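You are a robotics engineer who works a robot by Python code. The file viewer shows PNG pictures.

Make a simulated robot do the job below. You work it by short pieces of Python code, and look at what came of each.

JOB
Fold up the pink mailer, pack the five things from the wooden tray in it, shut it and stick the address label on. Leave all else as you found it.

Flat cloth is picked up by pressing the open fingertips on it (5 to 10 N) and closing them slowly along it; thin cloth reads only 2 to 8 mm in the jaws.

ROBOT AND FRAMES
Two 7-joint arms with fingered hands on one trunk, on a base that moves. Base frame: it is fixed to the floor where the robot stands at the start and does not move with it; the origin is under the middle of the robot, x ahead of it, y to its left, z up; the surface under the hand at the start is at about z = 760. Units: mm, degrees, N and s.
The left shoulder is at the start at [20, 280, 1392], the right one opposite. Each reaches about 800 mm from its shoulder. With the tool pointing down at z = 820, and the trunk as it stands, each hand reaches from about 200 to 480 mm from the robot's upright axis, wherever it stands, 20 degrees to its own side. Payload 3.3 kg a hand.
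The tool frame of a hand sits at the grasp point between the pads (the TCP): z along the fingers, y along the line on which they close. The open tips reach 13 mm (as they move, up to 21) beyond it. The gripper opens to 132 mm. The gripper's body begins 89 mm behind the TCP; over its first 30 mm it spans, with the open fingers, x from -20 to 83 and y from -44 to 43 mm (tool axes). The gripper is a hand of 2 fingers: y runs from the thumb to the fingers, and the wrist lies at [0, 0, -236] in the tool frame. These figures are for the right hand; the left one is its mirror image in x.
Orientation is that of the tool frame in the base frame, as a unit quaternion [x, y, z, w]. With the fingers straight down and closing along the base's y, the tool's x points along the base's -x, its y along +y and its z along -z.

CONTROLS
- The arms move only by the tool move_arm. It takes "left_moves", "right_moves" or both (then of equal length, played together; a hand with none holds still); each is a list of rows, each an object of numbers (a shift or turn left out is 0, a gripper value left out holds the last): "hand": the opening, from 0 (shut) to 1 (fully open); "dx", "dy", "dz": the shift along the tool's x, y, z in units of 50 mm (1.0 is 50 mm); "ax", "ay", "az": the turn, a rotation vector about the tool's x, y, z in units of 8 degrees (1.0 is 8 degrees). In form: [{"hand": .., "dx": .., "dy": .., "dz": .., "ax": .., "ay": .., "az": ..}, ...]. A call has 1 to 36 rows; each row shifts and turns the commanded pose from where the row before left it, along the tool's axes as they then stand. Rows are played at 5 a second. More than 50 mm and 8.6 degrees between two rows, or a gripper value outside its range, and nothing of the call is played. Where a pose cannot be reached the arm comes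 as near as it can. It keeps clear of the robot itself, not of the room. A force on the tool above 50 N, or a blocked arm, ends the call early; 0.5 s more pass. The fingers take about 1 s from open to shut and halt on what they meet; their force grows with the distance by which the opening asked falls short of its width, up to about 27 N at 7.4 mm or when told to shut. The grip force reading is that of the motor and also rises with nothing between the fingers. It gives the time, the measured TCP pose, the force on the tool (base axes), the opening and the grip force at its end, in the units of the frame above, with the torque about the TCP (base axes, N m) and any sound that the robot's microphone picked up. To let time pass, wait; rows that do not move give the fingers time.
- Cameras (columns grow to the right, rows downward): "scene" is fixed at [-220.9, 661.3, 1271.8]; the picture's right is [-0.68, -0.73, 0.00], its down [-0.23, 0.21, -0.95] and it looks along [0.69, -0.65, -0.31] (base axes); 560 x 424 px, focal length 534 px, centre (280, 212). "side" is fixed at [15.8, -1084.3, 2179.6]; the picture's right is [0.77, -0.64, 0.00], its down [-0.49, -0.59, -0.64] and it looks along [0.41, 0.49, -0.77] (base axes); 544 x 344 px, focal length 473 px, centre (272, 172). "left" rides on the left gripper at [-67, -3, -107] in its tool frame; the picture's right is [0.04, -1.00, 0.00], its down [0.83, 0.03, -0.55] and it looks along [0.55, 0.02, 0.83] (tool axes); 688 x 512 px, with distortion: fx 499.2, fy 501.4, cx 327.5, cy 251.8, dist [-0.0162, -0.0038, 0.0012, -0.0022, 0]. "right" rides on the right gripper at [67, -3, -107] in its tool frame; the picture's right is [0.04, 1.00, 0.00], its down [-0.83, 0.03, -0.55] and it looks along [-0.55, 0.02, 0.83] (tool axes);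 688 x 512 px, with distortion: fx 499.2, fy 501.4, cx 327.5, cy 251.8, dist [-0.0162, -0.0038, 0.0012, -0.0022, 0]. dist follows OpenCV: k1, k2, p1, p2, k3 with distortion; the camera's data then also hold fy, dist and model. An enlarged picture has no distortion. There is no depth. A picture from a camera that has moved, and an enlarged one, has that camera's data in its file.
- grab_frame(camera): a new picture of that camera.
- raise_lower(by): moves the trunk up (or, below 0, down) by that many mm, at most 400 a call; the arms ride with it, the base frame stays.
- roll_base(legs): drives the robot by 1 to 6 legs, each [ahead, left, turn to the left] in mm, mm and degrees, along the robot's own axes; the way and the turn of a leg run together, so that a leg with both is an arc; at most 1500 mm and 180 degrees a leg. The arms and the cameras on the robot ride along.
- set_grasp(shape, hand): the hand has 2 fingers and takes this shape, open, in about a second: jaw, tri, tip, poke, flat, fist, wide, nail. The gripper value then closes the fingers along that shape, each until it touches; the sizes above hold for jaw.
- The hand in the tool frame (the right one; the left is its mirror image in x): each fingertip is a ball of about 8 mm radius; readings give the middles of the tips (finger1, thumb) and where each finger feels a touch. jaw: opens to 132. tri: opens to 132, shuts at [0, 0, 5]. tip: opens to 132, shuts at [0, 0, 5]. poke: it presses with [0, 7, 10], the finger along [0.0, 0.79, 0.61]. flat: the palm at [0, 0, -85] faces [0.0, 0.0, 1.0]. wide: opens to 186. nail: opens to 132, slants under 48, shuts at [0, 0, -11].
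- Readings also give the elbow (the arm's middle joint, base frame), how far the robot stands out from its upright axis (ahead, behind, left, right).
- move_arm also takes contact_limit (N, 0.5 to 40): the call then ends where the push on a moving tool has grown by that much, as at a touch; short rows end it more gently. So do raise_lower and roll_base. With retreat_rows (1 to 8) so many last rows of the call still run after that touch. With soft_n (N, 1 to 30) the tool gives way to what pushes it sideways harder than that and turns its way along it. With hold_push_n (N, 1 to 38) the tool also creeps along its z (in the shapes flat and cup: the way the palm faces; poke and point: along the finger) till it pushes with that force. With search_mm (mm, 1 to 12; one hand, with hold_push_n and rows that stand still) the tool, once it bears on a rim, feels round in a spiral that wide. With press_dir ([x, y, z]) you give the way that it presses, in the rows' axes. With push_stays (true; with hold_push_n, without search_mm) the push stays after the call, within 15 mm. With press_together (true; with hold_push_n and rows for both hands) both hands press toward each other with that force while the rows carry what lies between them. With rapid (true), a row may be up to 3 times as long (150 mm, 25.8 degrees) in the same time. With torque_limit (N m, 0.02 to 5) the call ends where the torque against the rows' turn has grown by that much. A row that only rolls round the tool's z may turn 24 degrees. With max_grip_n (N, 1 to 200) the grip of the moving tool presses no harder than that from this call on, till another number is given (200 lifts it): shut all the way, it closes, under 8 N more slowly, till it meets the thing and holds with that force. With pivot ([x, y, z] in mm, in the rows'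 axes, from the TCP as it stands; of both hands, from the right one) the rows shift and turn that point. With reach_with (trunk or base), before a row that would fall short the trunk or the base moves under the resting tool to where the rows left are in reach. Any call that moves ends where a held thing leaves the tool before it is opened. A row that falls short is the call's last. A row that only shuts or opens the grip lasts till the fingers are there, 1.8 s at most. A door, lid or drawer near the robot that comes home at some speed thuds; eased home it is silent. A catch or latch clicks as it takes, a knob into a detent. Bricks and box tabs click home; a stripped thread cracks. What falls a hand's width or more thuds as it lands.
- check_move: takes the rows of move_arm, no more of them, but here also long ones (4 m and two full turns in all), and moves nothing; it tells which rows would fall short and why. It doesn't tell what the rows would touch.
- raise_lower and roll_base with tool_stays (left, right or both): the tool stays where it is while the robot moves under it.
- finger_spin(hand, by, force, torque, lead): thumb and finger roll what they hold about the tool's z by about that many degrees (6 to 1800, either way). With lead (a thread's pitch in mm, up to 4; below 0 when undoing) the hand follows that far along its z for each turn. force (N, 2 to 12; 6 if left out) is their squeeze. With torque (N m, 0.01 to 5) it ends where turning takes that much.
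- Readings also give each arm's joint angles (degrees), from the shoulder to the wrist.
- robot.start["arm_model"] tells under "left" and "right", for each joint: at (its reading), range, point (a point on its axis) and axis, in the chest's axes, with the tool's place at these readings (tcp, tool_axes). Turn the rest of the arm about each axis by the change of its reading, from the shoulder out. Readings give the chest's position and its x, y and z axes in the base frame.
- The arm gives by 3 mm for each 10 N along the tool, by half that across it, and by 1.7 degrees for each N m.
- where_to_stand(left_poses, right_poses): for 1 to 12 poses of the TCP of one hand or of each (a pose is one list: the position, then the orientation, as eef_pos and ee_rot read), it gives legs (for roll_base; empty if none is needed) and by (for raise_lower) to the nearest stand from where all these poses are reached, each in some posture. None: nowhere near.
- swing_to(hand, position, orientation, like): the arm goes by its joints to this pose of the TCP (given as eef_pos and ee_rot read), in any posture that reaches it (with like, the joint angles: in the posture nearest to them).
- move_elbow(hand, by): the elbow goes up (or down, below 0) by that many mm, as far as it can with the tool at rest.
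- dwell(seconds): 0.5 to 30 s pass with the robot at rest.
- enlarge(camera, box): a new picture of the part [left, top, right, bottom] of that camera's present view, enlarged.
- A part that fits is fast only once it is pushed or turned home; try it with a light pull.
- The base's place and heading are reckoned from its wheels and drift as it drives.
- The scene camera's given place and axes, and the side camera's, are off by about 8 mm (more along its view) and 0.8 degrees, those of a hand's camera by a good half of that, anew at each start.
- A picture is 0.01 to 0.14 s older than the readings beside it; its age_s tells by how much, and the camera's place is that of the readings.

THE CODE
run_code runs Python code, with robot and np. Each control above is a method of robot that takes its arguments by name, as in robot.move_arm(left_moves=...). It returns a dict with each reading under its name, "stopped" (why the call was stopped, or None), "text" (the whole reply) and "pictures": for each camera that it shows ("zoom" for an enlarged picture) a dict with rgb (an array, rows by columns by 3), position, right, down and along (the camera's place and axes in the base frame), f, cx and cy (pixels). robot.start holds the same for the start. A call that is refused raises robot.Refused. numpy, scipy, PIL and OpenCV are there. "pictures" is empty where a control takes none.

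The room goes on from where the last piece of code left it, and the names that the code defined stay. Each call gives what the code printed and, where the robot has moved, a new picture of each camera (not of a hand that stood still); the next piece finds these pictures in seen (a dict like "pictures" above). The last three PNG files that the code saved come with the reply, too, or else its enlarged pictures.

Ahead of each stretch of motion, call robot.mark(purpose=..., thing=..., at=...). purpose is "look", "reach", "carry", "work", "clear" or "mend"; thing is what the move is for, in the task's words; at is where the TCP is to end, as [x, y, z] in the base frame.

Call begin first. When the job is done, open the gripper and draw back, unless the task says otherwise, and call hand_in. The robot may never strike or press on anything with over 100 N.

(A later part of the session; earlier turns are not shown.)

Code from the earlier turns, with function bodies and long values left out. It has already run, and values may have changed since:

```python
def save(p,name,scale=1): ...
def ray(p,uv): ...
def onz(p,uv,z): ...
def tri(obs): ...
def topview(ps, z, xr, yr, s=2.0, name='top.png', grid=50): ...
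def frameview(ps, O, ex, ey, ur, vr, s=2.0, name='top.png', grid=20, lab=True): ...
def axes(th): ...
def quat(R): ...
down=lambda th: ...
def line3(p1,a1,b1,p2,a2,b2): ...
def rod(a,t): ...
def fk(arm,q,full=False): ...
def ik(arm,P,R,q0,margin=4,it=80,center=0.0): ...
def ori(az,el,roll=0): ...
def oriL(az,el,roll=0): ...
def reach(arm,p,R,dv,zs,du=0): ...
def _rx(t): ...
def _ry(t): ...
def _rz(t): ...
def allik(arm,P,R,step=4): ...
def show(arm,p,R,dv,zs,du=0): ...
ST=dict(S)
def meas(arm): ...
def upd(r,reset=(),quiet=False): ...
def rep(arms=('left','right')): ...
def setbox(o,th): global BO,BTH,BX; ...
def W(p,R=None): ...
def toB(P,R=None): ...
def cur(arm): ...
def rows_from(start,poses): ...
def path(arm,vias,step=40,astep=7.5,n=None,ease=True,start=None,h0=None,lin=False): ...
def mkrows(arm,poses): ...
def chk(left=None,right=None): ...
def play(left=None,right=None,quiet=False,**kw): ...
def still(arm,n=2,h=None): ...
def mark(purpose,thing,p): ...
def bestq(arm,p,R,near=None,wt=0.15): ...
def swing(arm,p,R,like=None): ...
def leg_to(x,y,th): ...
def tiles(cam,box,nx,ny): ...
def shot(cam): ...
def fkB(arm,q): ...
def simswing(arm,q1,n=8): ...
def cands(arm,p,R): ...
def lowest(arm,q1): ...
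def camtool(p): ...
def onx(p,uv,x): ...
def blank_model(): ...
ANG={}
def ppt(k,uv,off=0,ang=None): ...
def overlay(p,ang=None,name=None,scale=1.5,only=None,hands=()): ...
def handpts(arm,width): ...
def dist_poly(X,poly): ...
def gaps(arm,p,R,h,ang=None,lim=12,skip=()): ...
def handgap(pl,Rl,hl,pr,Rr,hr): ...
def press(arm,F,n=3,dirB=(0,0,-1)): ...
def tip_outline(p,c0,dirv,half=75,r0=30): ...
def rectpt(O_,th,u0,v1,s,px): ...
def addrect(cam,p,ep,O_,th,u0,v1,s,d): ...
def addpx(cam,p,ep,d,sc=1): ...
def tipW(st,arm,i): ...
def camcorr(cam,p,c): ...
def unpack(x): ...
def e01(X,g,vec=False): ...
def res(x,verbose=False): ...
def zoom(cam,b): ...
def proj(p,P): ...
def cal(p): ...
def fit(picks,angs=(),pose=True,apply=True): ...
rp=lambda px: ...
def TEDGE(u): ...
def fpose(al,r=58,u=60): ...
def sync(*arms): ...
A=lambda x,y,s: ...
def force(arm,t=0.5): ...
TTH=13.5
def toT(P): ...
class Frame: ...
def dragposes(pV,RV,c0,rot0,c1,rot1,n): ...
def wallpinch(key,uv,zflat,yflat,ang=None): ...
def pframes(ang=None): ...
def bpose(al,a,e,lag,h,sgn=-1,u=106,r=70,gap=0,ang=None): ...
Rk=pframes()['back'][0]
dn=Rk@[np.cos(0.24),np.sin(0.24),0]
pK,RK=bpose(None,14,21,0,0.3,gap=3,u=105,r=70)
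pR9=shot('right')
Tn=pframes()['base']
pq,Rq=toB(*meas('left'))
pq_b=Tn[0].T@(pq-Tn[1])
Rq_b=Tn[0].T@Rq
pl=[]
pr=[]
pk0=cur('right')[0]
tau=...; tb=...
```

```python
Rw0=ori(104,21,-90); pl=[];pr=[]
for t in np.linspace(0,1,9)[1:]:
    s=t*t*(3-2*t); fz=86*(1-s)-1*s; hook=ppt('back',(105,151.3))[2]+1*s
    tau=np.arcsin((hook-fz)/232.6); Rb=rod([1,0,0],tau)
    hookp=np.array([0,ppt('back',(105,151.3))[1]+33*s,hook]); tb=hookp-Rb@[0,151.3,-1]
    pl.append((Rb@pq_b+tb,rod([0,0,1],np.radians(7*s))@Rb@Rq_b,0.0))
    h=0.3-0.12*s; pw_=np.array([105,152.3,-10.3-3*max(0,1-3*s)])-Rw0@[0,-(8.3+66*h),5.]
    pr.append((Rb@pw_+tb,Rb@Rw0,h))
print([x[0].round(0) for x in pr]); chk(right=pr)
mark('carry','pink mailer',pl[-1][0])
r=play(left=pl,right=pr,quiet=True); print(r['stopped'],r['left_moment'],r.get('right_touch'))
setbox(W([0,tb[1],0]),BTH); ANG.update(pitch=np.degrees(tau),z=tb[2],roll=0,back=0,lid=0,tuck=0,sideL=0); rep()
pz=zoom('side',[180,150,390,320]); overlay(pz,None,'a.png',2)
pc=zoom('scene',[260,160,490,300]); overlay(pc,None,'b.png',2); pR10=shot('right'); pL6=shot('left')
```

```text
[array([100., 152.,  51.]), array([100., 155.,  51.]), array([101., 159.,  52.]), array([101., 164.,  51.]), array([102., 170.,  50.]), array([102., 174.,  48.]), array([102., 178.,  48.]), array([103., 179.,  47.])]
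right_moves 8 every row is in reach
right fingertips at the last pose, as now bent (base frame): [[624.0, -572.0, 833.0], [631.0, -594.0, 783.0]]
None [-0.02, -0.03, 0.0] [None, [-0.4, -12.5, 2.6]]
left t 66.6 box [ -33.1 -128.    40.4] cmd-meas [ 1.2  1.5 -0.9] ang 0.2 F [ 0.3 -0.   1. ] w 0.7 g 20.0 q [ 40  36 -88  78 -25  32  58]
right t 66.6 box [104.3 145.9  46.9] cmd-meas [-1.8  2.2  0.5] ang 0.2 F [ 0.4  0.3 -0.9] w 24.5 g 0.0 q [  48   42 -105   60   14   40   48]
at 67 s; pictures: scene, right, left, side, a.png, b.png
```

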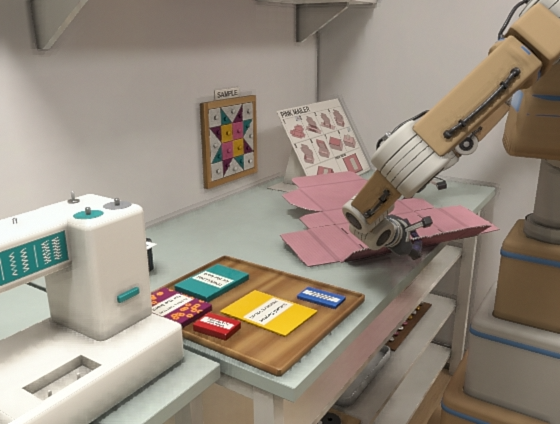

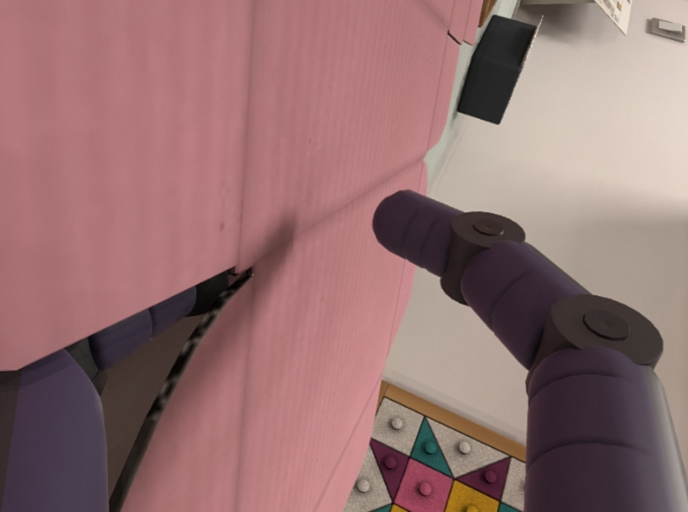

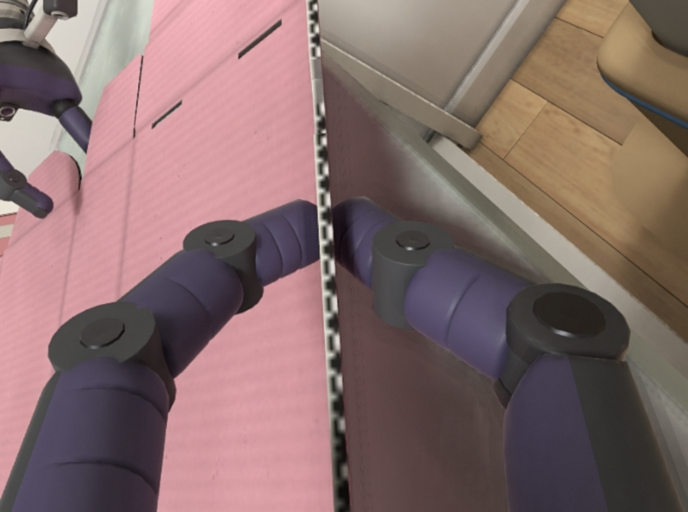

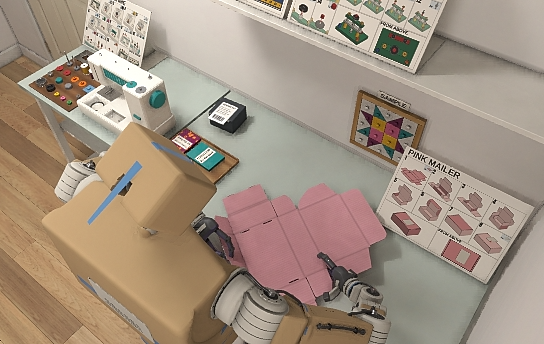

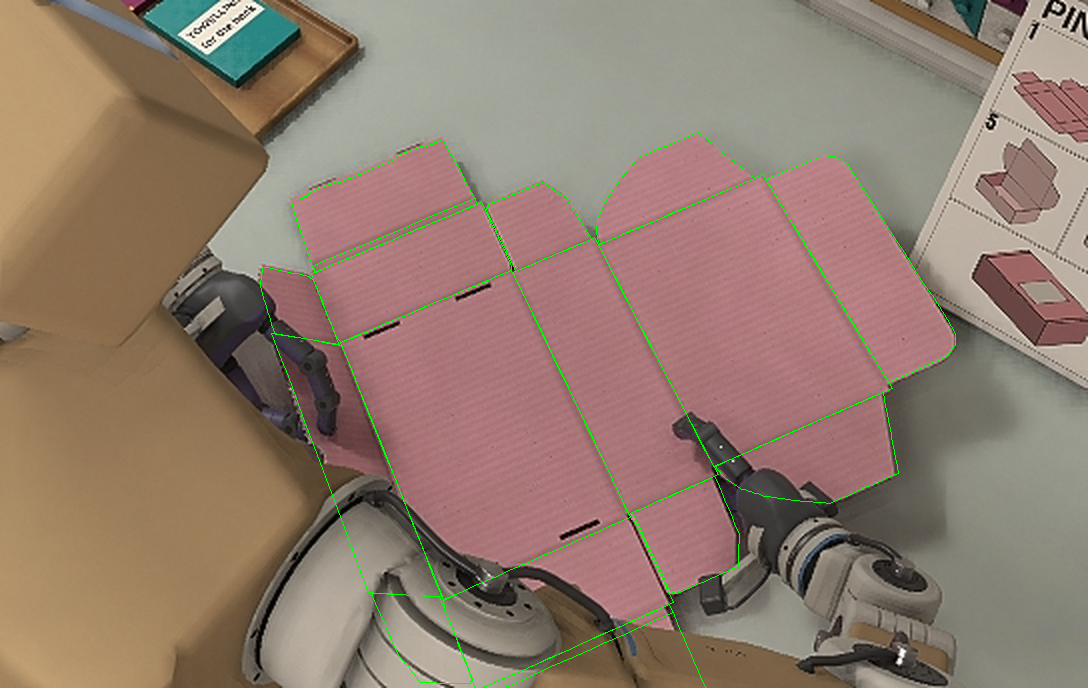

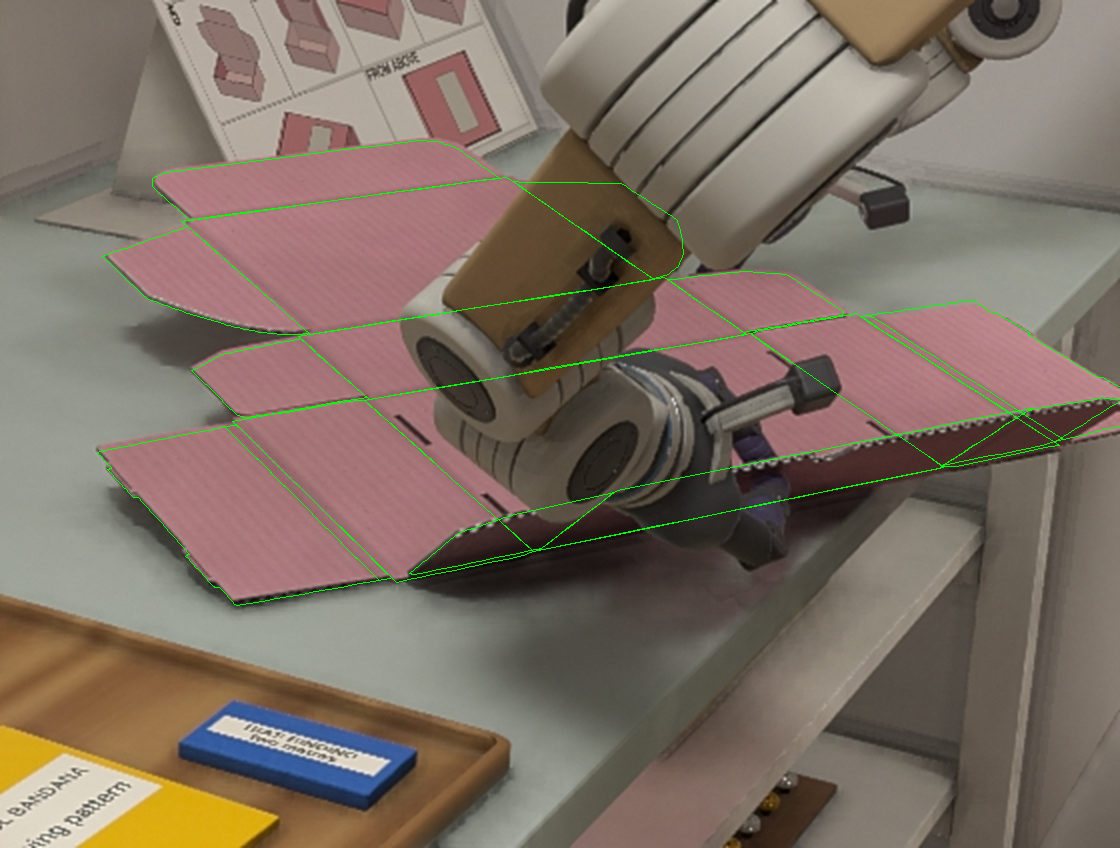

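```python
flat=dict(pitch=0,z=0,roll=0)
for az,el,pp in((-45,48,(35,-15)),(-35,45,(40,-15)),(-45,42,(40,-12))):
    R=oriL(az,el); p=np.array([*pp,14.])
    pr_,Rr_=bpose(125,16,-10,20,0.0,ang=flat)
    print(az,el,gaps('left',p,R,0.3,{**flat,'back':125},lim=25),gaps('left',p,R,0.3,{**flat,'back':132},lim=5),bestq('left',p,R),handgap(p,R,0.3,pr_,Rr_,0))
```

```text
-45 48 {'base': (2.0, 'f2.5'), 'front': (24.4, 't0.5'), 'lid': (-7.3, 'cam'), 'tuck': (10.2, 'wrist'), 'table': (4.0, 'f2.5')} {'base': (2.0, 'f2.5'), 'lid': (-6.1, 'cam'), 'tuck': (-23.8, 'wrist'), 'table': (4.0, 'f2.5')} (array([ 41.,  14., -80.,  78., -32., -19., 132.]), 37, array([-217., -325.,  291.])) (78.0, 't2.5', 'f2.4')
-35 45 {'base': (2.2, 'f2.5'), 'front': (24.1, 'clip'), 'lid': (-0.2, 'cam'), 'table': (4.2, 'f2.5')} {'base': (2.2, 'f2.5'), 'lid': (-12.8, 'cam'), 'tuck': (0.5, 'wrist'), 'table': (4.2, 'f2.5')} (array([ 34.,  16., -79.,  84., -20., -27., 132.]), 39, array([-209., -351.,  272.])) (70.8, 't2.5', 'f2.3')
-45 42 {'base': (2.4, 'f2.5'), 'front': (22.9, 't0.5'), 'lid': (-0.2, 'cam'), 'table': (4.4, 'f2.5')} {'base': (2.4, 'f2.5'), 'lid': (-13.0, 'cam'), 'tuck': (-5.2, 'wrist'), 'table': (4.4, 'f2.5')} (array([ 41.,  16., -87.,  77., -22., -12., 132.]), 39, array([-224., -329.,  293.])) (72.8, 't2.5', 'f2.4')
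at 67 s; pictures: none, as the robot has not moved
```

```python
for az,el,pp,h in((-35,36,(35,-25),0.3),(-40,34,(40,-25),0.3),(-30,37,(35,-22),0.3)):
    R=oriL(az,el); p=np.array([*pp,13.])
    print(az,el,gaps('left',p,R,h,{**flat,'back':130},lim=25),gaps('left',p+[0,0,10],R,h,lim=15),bestq('left',p,R))
RH3=oriL(-36,36); pH3=np.array([38,-25,13.])
sync('left'); pq,Rq=cur('left'); up=ppt('front',(0,-160))-ppt('front',(0,-120))
pl=[(pq,Rq,0.25)]+path('left',[(pq+up,None,0.3),([-10,-110,115],RH3,0.3),([25,-45,60],RH3,0.3),(pH3+[0,0,16],RH3,0.3)],h0=0.25,step=30)
print([gaps('left',*x,lim=5) for x in pl]); chk(left=pl)
```

```text
-35 36 {'base': (1.8, 'f2.5'), 'front': (1.0, 'clip'), 'lid': (8.1, 'cam'), 'table': (3.8, 'f2.5')} {'base': (-0.4, 'f2.5'), 'table': (13.8, 'f2.5')} (array([ 32.,  20., -85.,  84.,  -6., -15., 128.]), 43, array([-222., -376.,  270.]))
-40 34 {'base': (1.9, 'f2.5'), 'front': (1.2, 'palm'), 'lid': (9.9, 'cam'), 'table': (3.9, 'f2.5')} {'base': (-0.6, 'f2.5'), 'table': (13.9, 'f2.5')} (array([ 35.,  20., -88.,  80.,  -8.,  -8., 128.]), 43, array([-226., -366.,  276.]))
-30 37 {'base': (1.7, 'f2.5'), 'front': (1.1, 'clip'), 'lid': (5.4, 'cam'), 'table': (3.7, 'f2.5')} {'base': (-0.7, 'f2.5'), 'table': (13.7, 'f2.5')} (array([ 30.,  19., -85.,  85.,  -3., -21., 128.]), 42, array([-213., -380.,  263.]))
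[{}, {}, {}, {}, {}, {}, {}, {}, {}, {}, {}, {}, {}, {}, {}, {}, {}, {}]
left_moves 18 every row is in reach
left fingertips at the last pose, as now bent (base frame): [[491.0, -472.0, 788.0], [480.0, -480.0, 788.0]]
at 67 s; pictures: scene, side
```

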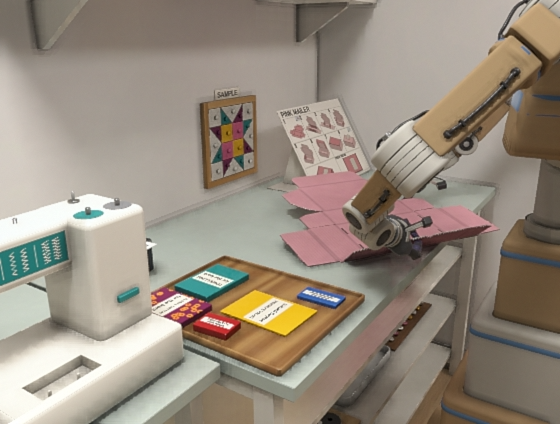

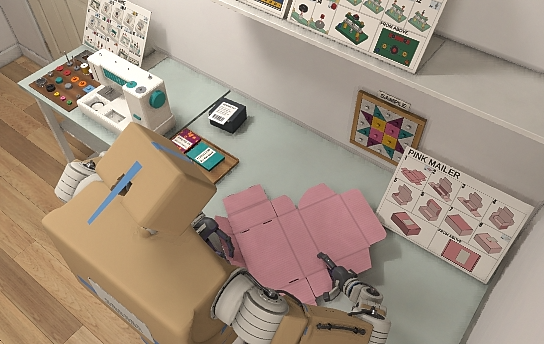

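```python
RH3=oriL(-36,38)
pl=[(pq,Rq,0.25)]+path('left',[(pq+up,None,0.3),([-10,-110,115],RH3,0.3),([25,-45,60],RH3,0.3),(pH3+[0,0,17],RH3,0.3)],h0=0.25,step=34)
mark('reach','pink mailer floor panel',pl[-1][0])
r=play(left=pl,quiet=True); print(r['stopped'],r.get('right_touch')); sync('left'); rep()
pR11=shot('right'); pL7=shot('left'); overlay(pR11,None,'a.png',1.1); overlay(pL7,None,'b.png',1.1)
```

```text
None [None, [0.3, -13.4, 2.0]]
left t 71.5 box [ 38.8 -23.5  30.1] cmd-meas [0. 0. 0.] ang 0.0 F [-0.1 -0.1 -0.3] w 40.2 g 0.1 q [ 29  20 -77  89 -15 -22 126]
right t 71.5 box [103.3 146.4  46.6] cmd-meas [-0.8  1.6  0.8] ang 0.2 F [-0.4  0.4 -0.8] w 22.7 g 0.0 q [  48   42 -105   60   14   40   48]
at 72 s; pictures: scene, left, side, a.png, b.png
```

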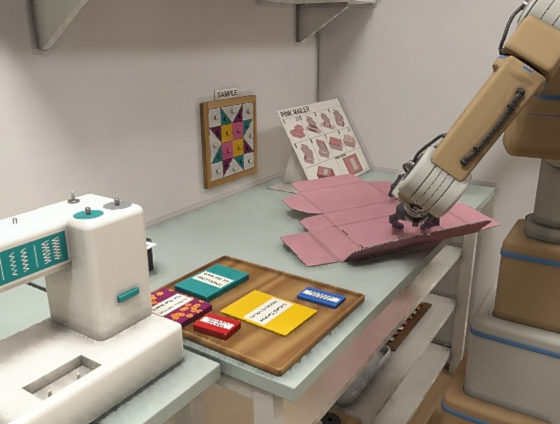

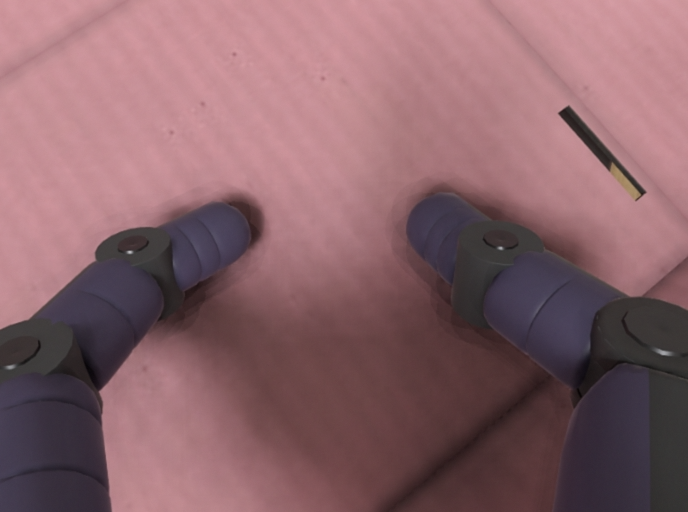

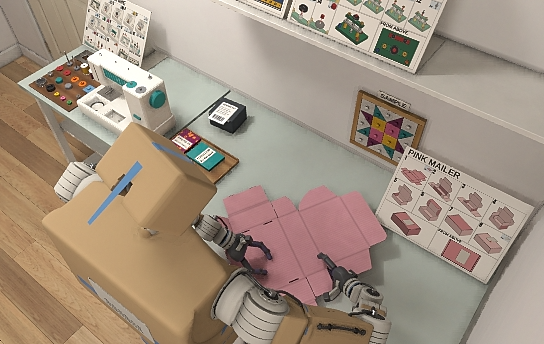

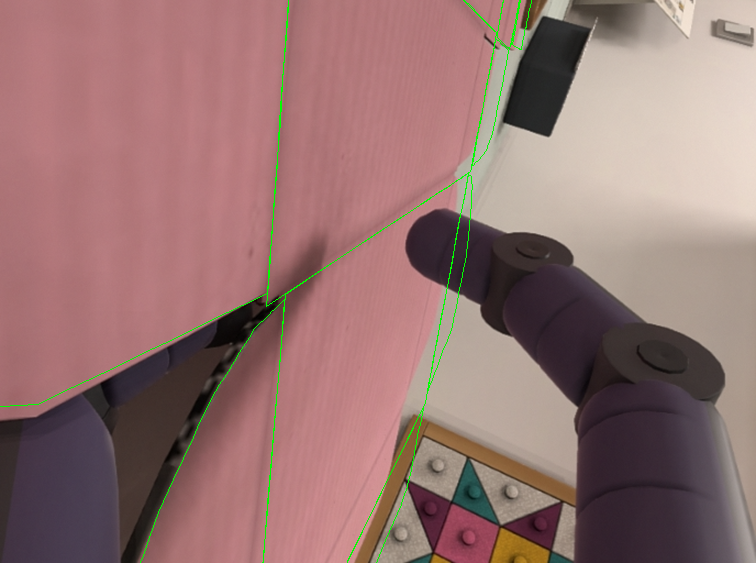

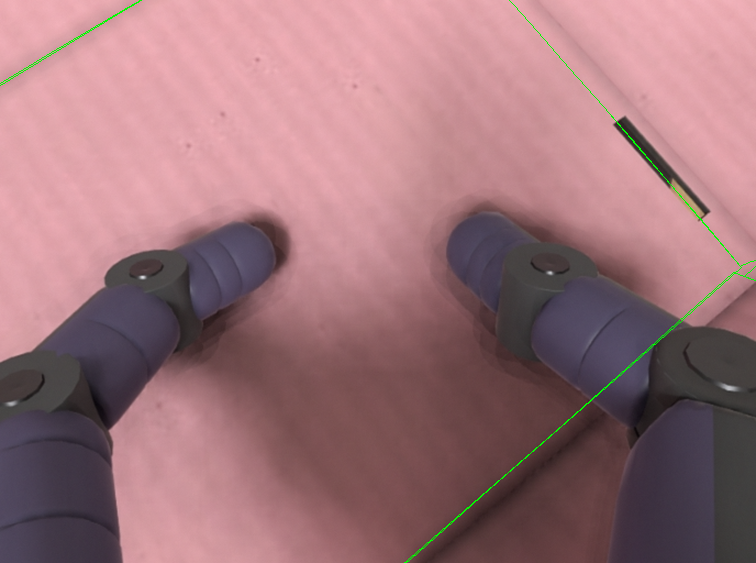

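```python
ANG.update(flat); setbox(W([0,1,0]),BTH); ANG['back']=32
sync('right')
pr=path('right',[(*bpose(32,14,18,3,0.16),0.16)],n=6)
pl=path('left',[(pH3+[0,0,1],RH3,0.3)],n=6)
mark('work','pink mailer back wall',pl[-1][0])
r=play(left=pl,right=pr,quiet=True); print(r['stopped'],r.get('right_touch'),r.get('left_touch')); rep()
r=press('left',20,4); rep()
pR12=shot('right'); pL8=shot('left'); pz=zoom('side',[180,150,390,320]); overlay(pz,None,'a.png',2); overlay(pR12,None,'b.png',1.1)
```

```text
None [None, [-0.7, -10.5, 1.1]] [[4.2, 26.2, 13.1], None]
left t 73.3 box [ 39.1 -24.2  19.4] cmd-meas [-1.1 -0.8 -5.4] ang 0.6 F [-1.8 -0.7 13.1] w 40.3 g 0.0 q [ 28  20 -77  86 -13 -19 124]
right t 73.3 box [106.7 137.2  46.3] cmd-meas [-2.  -1.3 -1.2] ang 0.3 F [ 1.1  2.5 -5.6] w 18.0 g 0.1 q [  47   45 -111   70   26   26   32]
left joints allow a turn about the tool's z of: [340.0, -100.0]
left t 74.7 box [ 38.8 -24.7  13.8] cmd-meas [0. 0. 0.] ang 0.0 F [-0.2 -2.1 13.8] w 39.8 g 0.0 q [ 28  19 -78  84 -13 -18 123]
right t 74.7 box [106.2 135.4  44.4] cmd-meas [-1.4  0.4  0.7] ang 0.5 F [ 0.8 -0.1 -6.7] w 20.7 g 0.1 q [  47   45 -111   70   26   26   32]
at 75 s; pictures: scene, right, left, side, a.png, b.png
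```

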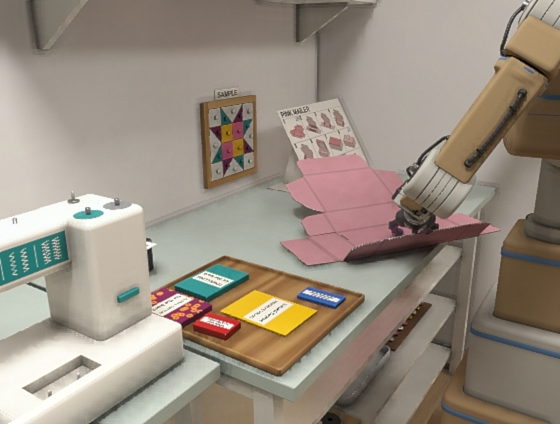

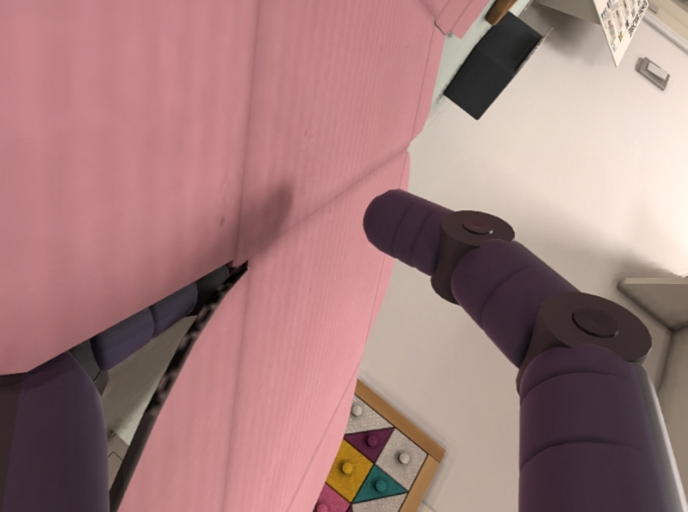

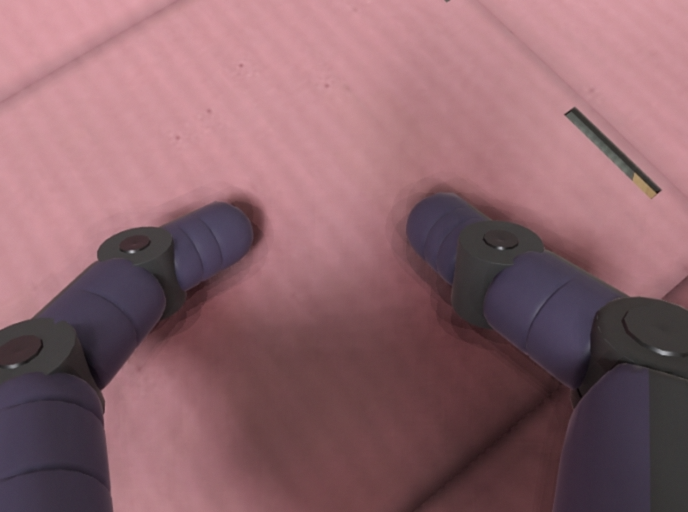

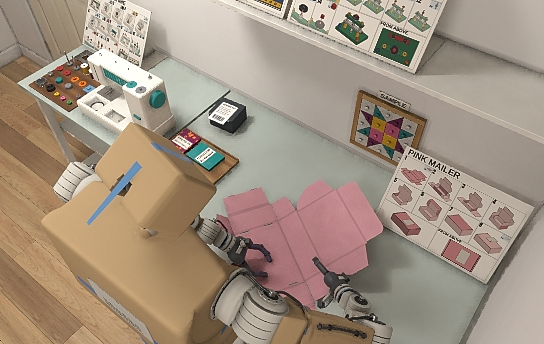

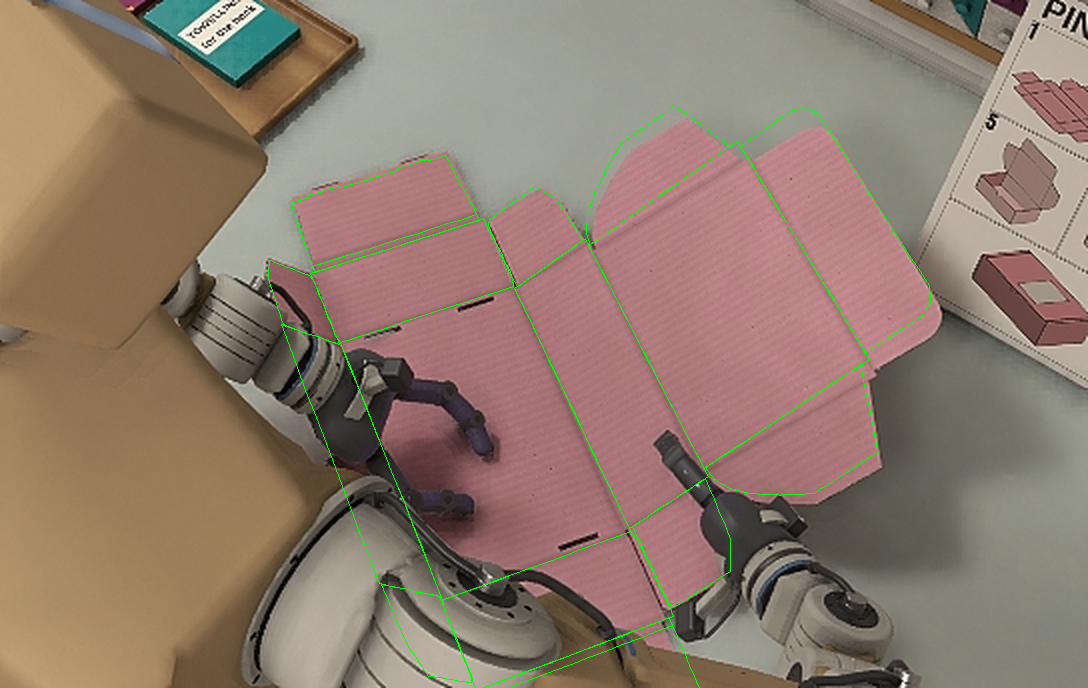

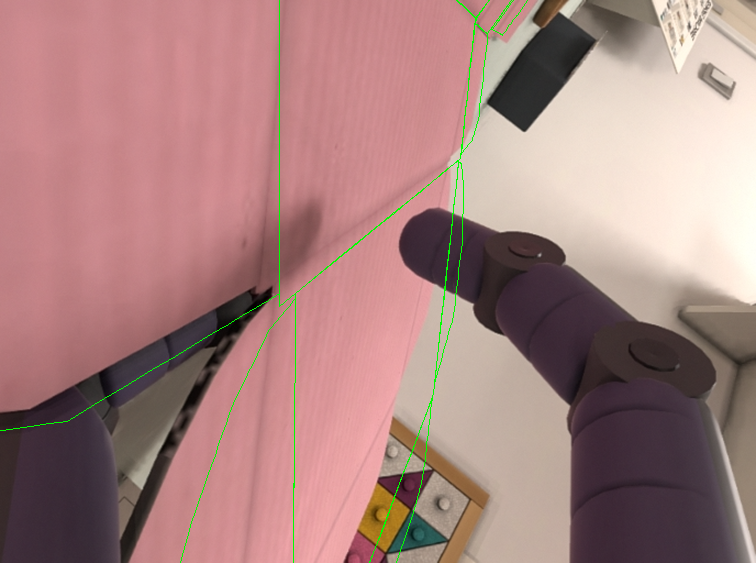

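```python
r=press('left',26,3); print(force('left',0.6),force('right')); rep()
pz=zoom('side',[200,160,390,310]); save(pz,'a.png',2); pc=zoom('scene',[260,140,490,300]); save(pc,'b.png',1.7); pR12=shot('right'); pL8=shot('left')
```

```text
left joints allow a turn about the tool's z of: [340.0, -100.0]
[-1.46 -4.94 27.  ] [ 0.2   0.41 -4.87]
left t 76.8 box [ 38.8 -23.6  12.4] cmd-meas [-0.3 -1.   0. ] ang 0.1 F [-2.1 -3.8 25.3] w 40.5 g 0.1 q [ 28  19 -77  83 -13 -17 123]
right t 76.8 box [105.9 135.5  44.9] cmd-meas [-1.2  0.4  0.2] ang 0.3 F [ 0.9  0.2 -4.2] w 20.1 g 0.1 q [  47   45 -111   69   26   26   32]
at 77 s; pictures: scene, side, a.png, b.png
```

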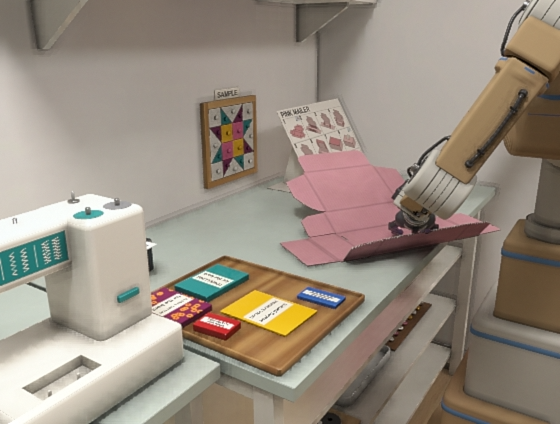

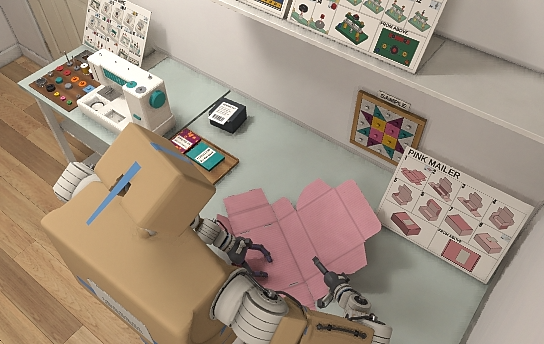

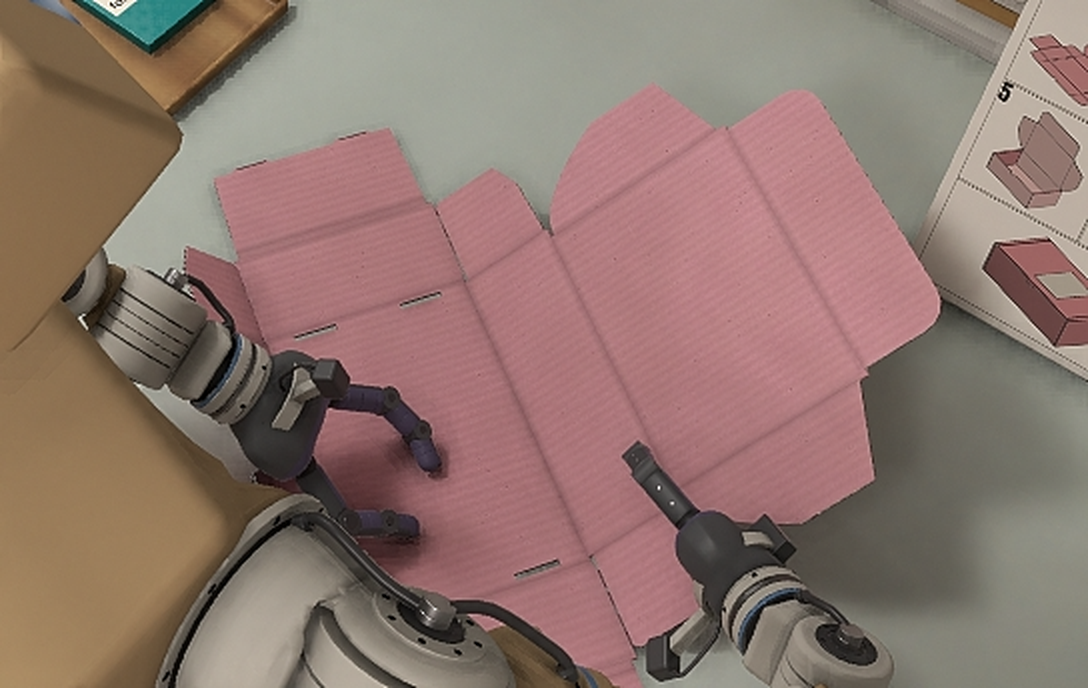

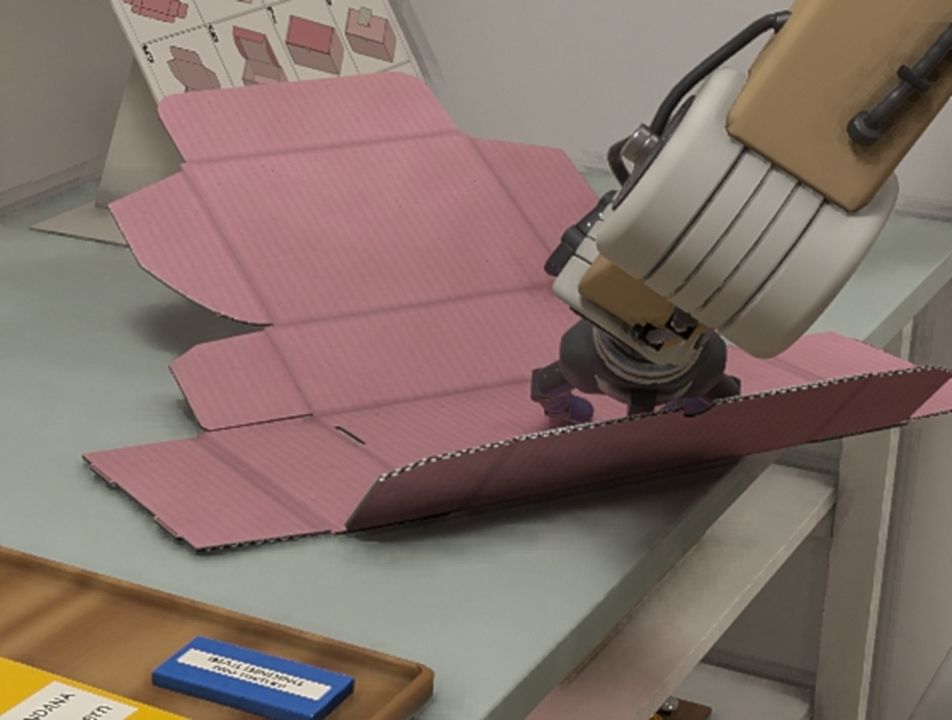

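```python
fit([(pz,A(536,568,2),'base',(121.9,43.3)),(pz,A(420,300,2),'base',(-121.9,43.3)),(pz,A(315,332,2),'base',(-121.9,-43.3)),(pz,A(654,84,2),'wingL',(-186,288.8)),(pz,A(874,480,2),'wingR',(186,288.8)),(pz,A(388,128,2),'inL',(-289.1,76)),(pz,A(216,178,2),'inL',(-289.1,-76)),(pz,A(492,169,2),'beL',(-202,141.9)),(pz,A(187,246,2),'feL',(-202,-141.9),0),
(pc,A(110,203,1.7),'wingL',(-186,288.8)),(pc,A(83,455,1.7),'inL',(-289.1,76)),(pc,A(197,546,1.7),'inL',(-289.1,-76)),(pc,A(378,478,1.7),'feL',(-202,-141.9),0),(pc,A(168,365,1.7),'beL',(-202,141.9)),(pL8,(612,153),'base',(121.9,-43.3))],['back','lid','front'])
print(toT(BO),BTH-TTH); rep(); print(ST['right_fingertips'])
p,R=toB(*meas('right')); Rk,tk=pframes()['back']; print('thumb in wall frame',Rk.T@(p+R@np.array(ST['right_fingertips'][1])-tk))
def bsched(al):
    f=lambda ys:float(np.interp(al,[30,60,90,120,155],ys))
    return f([14,15,16,16,16]),f([17,8,0,-8,-18]),f([3,6,8,12,24]),f([0.16,0.12,0.08,0.06,0.06])
sw=[]
for al in np.arange(35,126,6):
    a,e,lag,h=bsched(al); p,R=bpose(al,a,e,lag,h,u=106,r=68,gap=-1.5); sw.append((p,R,h))
    if al%18==17: print(al,p.round(0),gaps('right',p,R,h,{'back':al},lim=6),gaps('left',*cur('left'),0.3,{'back':al},lim=20,skip=('base','front')))
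print(sw[0][0],cur('right')[0]); chk(right=sw)
```

```text
shift [-0.4 -3.4 -1.3] {'back': 29.5, 'lid': 0.5, 'front': 51.1} res [1.2 1.1 0.5 1.4 0.2 2.9 2.4 1.5 0.5 0.7 3.2 4.8 0.1 1.1 2.2]
[ 23.95810877 112.16623784   0.        ] -32.48708870444358
left t 76.8 box [ 39.7 -19.3  12.4] cmd-meas [-0.3 -1.   0. ] ang 0.1 F [-2.  -3.9 25.3] w 40.5 g 0.1 q [ 28  19 -77  83 -13 -17 123]
right t 76.8 box [103.1 141.3  44.9] cmd-meas [-1.2  0.4  0.2] ang 0.3 F [ 0.9  0.2 -4.2] w 20.1 g 0.1 q [  47   45 -111   69   26   26   32]
[[-0.1, 17.8, 5.6], [-0.7, -19.0, 3.9]]
thumb in wall frame [105.05124506 157.13132961  -9.7995888 ]
35 [106. 131.  48.] {'back': (-1.3, 't2.5'), 'lid': (3.9, 't2.5'), 'beR': (4.0, 't2.1'), 'wingR': (5.3, 't2.3')} {'table': (3.0, 'f2.5')}
53 [108. 116.  61.] {'back': (-1.3, 't2.5'), 'lid': (3.9, 't2.5'), 'beR': (5.7, 't2.2')} {'table': (3.0, 'f2.5')}
71 [109.  97.  68.] {'back': (-1.3, 't2.5'), 'lid': (3.9, 't2.5')} {'table': (3.0, 'f2.5')}
89 [110.  77.  70.] {'back': (-1.3, 't2.5'), 'lid': (3.9, 't2.5')} {'table': (3.0, 'f2.5')}
107 [111.  56.  66.] {'back': (-1.3, 't2.5'), 'lid': (3.9, 't2.5')} {'table': (3.0, 'f2.5')}
125 [112.  37.  57.] {'back': (-1.3, 't2.5'), 'lid': (3.9, 't2.5')} {'lid': (19.1, 'cam'), 'table': (3.0, 'f2.5')}
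[105.63248069 131.42184178  47.83326   ] [101.86241208 141.64396949  45.07935452]
right_moves 16 every row is in reach
right fingertips at the last pose, as now bent (base frame): [[501.0, -553.0, 813.0], [534.0, -562.0, 826.0]]
at 77 s; pictures: scene, side
```

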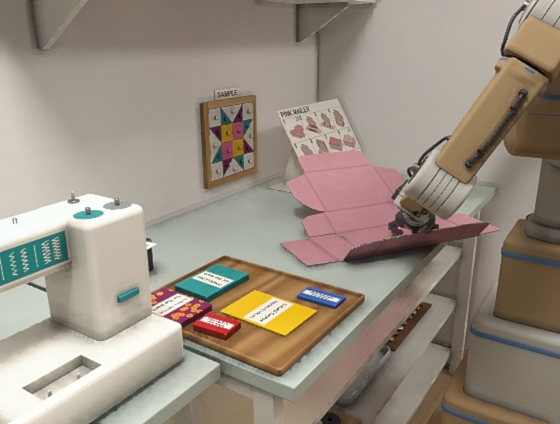

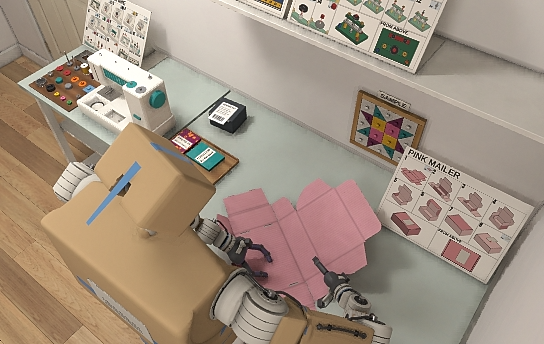

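```python
sw=[]
for al in np.arange(36,127,6):
    a,e,lag,h=bsched(al); rr=float(np.interp(al,[30,70],[75,68])); p,R=bpose(al,a,e,lag,h,u=106,r=rr,gap=-1.0); sw.append((p,R,h))
mark('work','pink mailer back wall',sw[-1][0])
r=play(right=sw,contact_limit=12,quiet=True); print(r['stopped'],r.get('right_touch')); rep(); print(force('right'),force('left'))
ANG['back']=126
pz=zoom('side',[200,130,390,300]); overlay(pz,None,'a.png',2); pc=zoom('scene',[260,80,500,300]); overlay(pc,None,'b.png',1.9); pR13=shot('right'); pL9=shot('left')
```

```text
None [None, [0.7, -5.6, 6.2]]
left t 81.9 box [ 39.7 -19.3  12.5] cmd-meas [-0.3 -1.  -0.1] ang 0.1 F [-1.9 -5.  25.4] w 40.0 g 0.0 q [ 28  19 -77  83 -13 -17 123]
right t 81.9 box [110.7  38.   59.4] cmd-meas [ 1.2 -1.6 -3. ] ang 0.6 F [-0.9  3.1  1.2] w 8.8 g 0.0 q [  42   47 -122   92   44    8  -59]
[-1.33  2.74  0.65] [-1.24 -4.11 25.97]
at 83 s; pictures: scene, right, side, a.png, b.png
```

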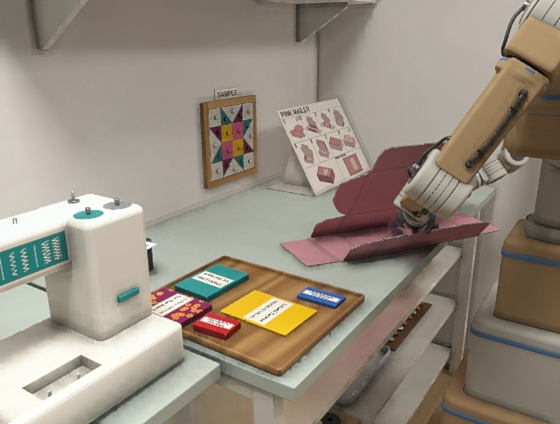

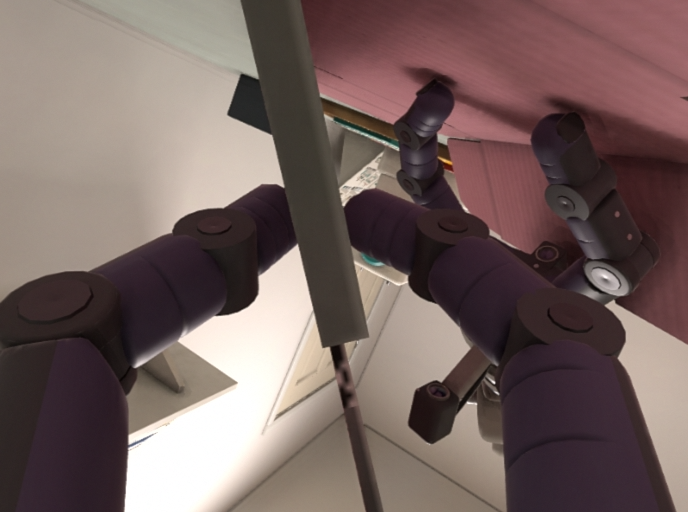

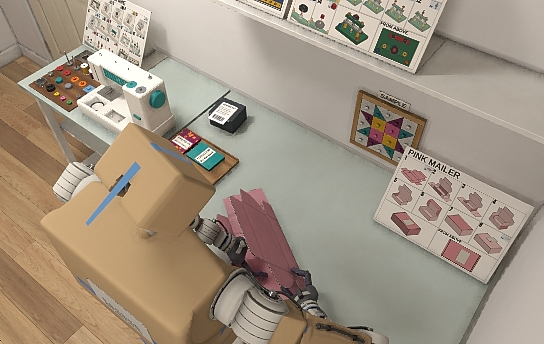

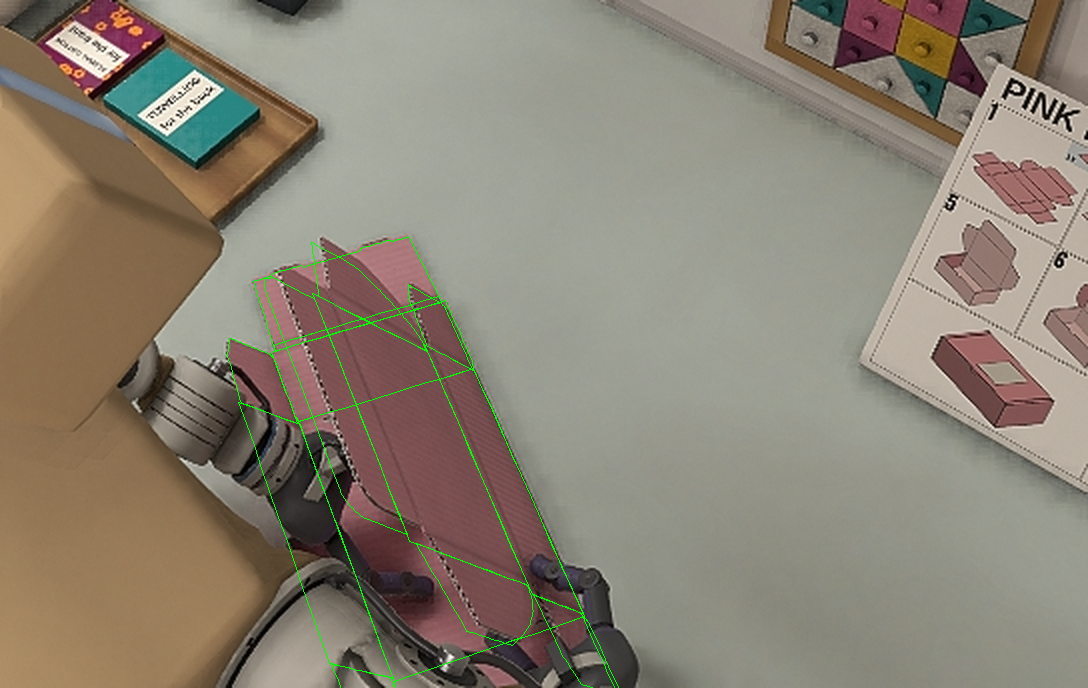

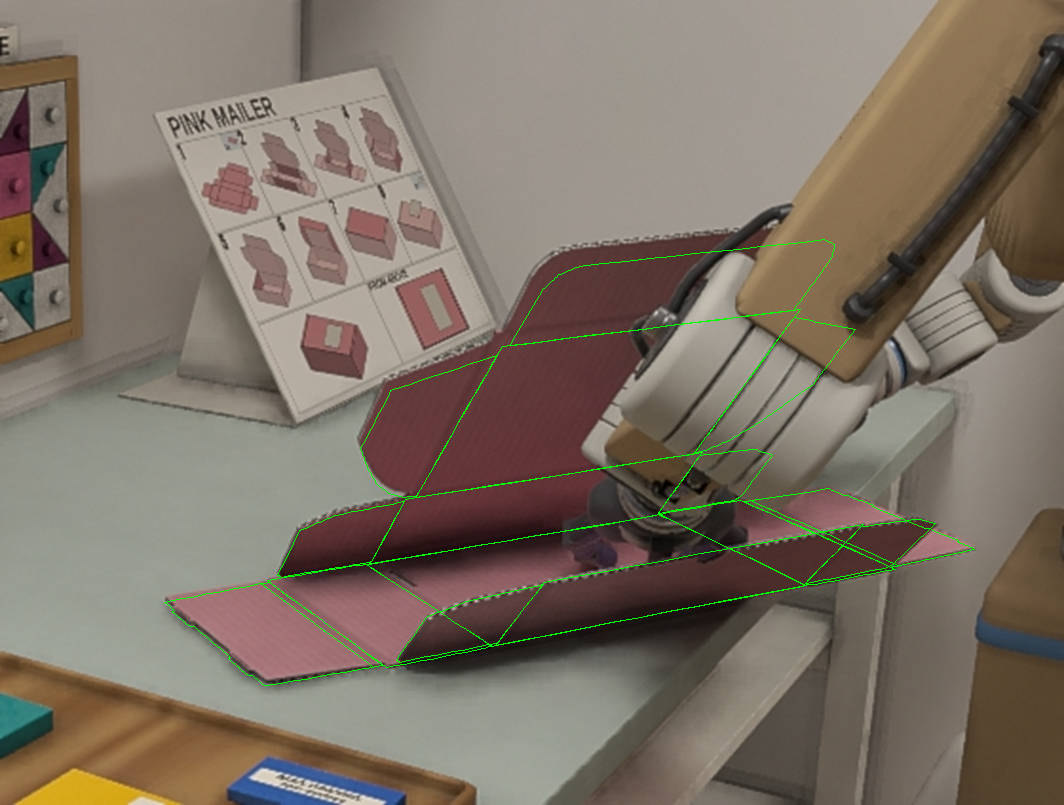

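```python
for t in(2,2,4,6): print(force('right',t))
fit([(pc,A(383,380,1.9),'wingL',(-186,288.8),0),(pc,A(299,528,1.9),'beL',(-202,141.9),0),(pz,A(322,238,2),'wingL',(-186,288.8),0),(pz,A(412,285,2),'beL',(-202,141.9),0)],['back'],pose=False)
```

```text
[-1.06  1.96  1.21]
[-0.7   1.13  1.44]
[-0.63  1.19  1.33]
[-0.57  1.21  1.43]
shift [ 0.  0. -0.] {'back': 123.3} res [1.4 0.9 2.3 2.7]
at 97 s; pictures: scene, side
```

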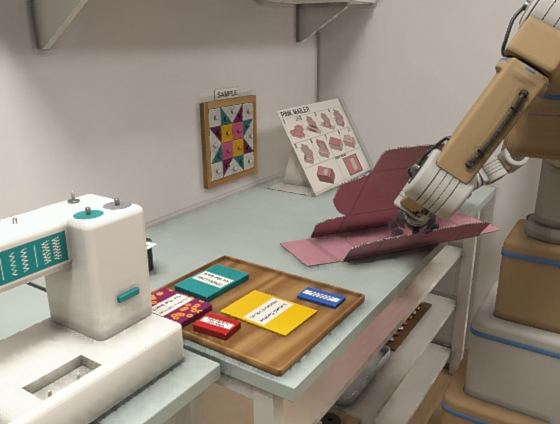

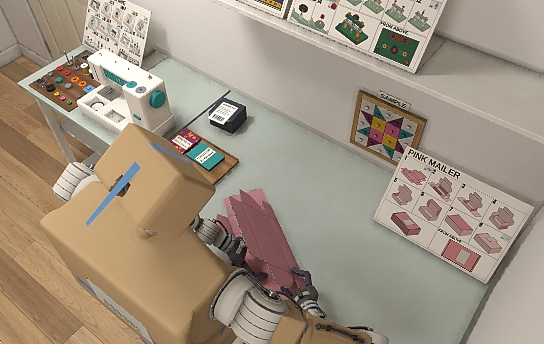

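```python
sw=[]
for al in (120,112,104,97,90,83,76):
    a,e,lag,h=bsched(al); h=float(np.interp(al,[76,123],[0.25,0.07])); p,R=bpose(al,a,e,lag,h,u=106,r=68,gap=0); sw.append((p,R,h))
mark('work','pink mailer back wall',sw[-1][0])
r=play(right=sw,quiet=True); print(r['stopped'],r.get('right_touch')); rep(); print(force('right',1))
pc=zoom('scene',[260,80,500,300]); overlay(pc,{'back':80},'b.png',1.9); pR14=shot('right'); overlay(pR14,{'back':80},'a.png',1.1)
```

```text
None [None, [1.3, -17.7, 5.0]]
left t 99.5 box [ 40.  -20.9  13.5] cmd-meas [-0.6  0.5 -1.1] ang 0.4 F [-0.6 -5.7 27.3] w 40.1 g 0.0 q [ 28  19 -77  83 -13 -16 123]
right t 99.5 box [108.8  84.4  74.7] cmd-meas [-0.3 -0.9 -2.2] ang 0.4 F [1.3 0.6 0.5] w 31.3 g 0.1 q [  41   50 -111   85   35   19  -14]
[ 0.34  0.56 -0.07]
at 101 s; pictures: scene, right, side, b.png, a.png
```

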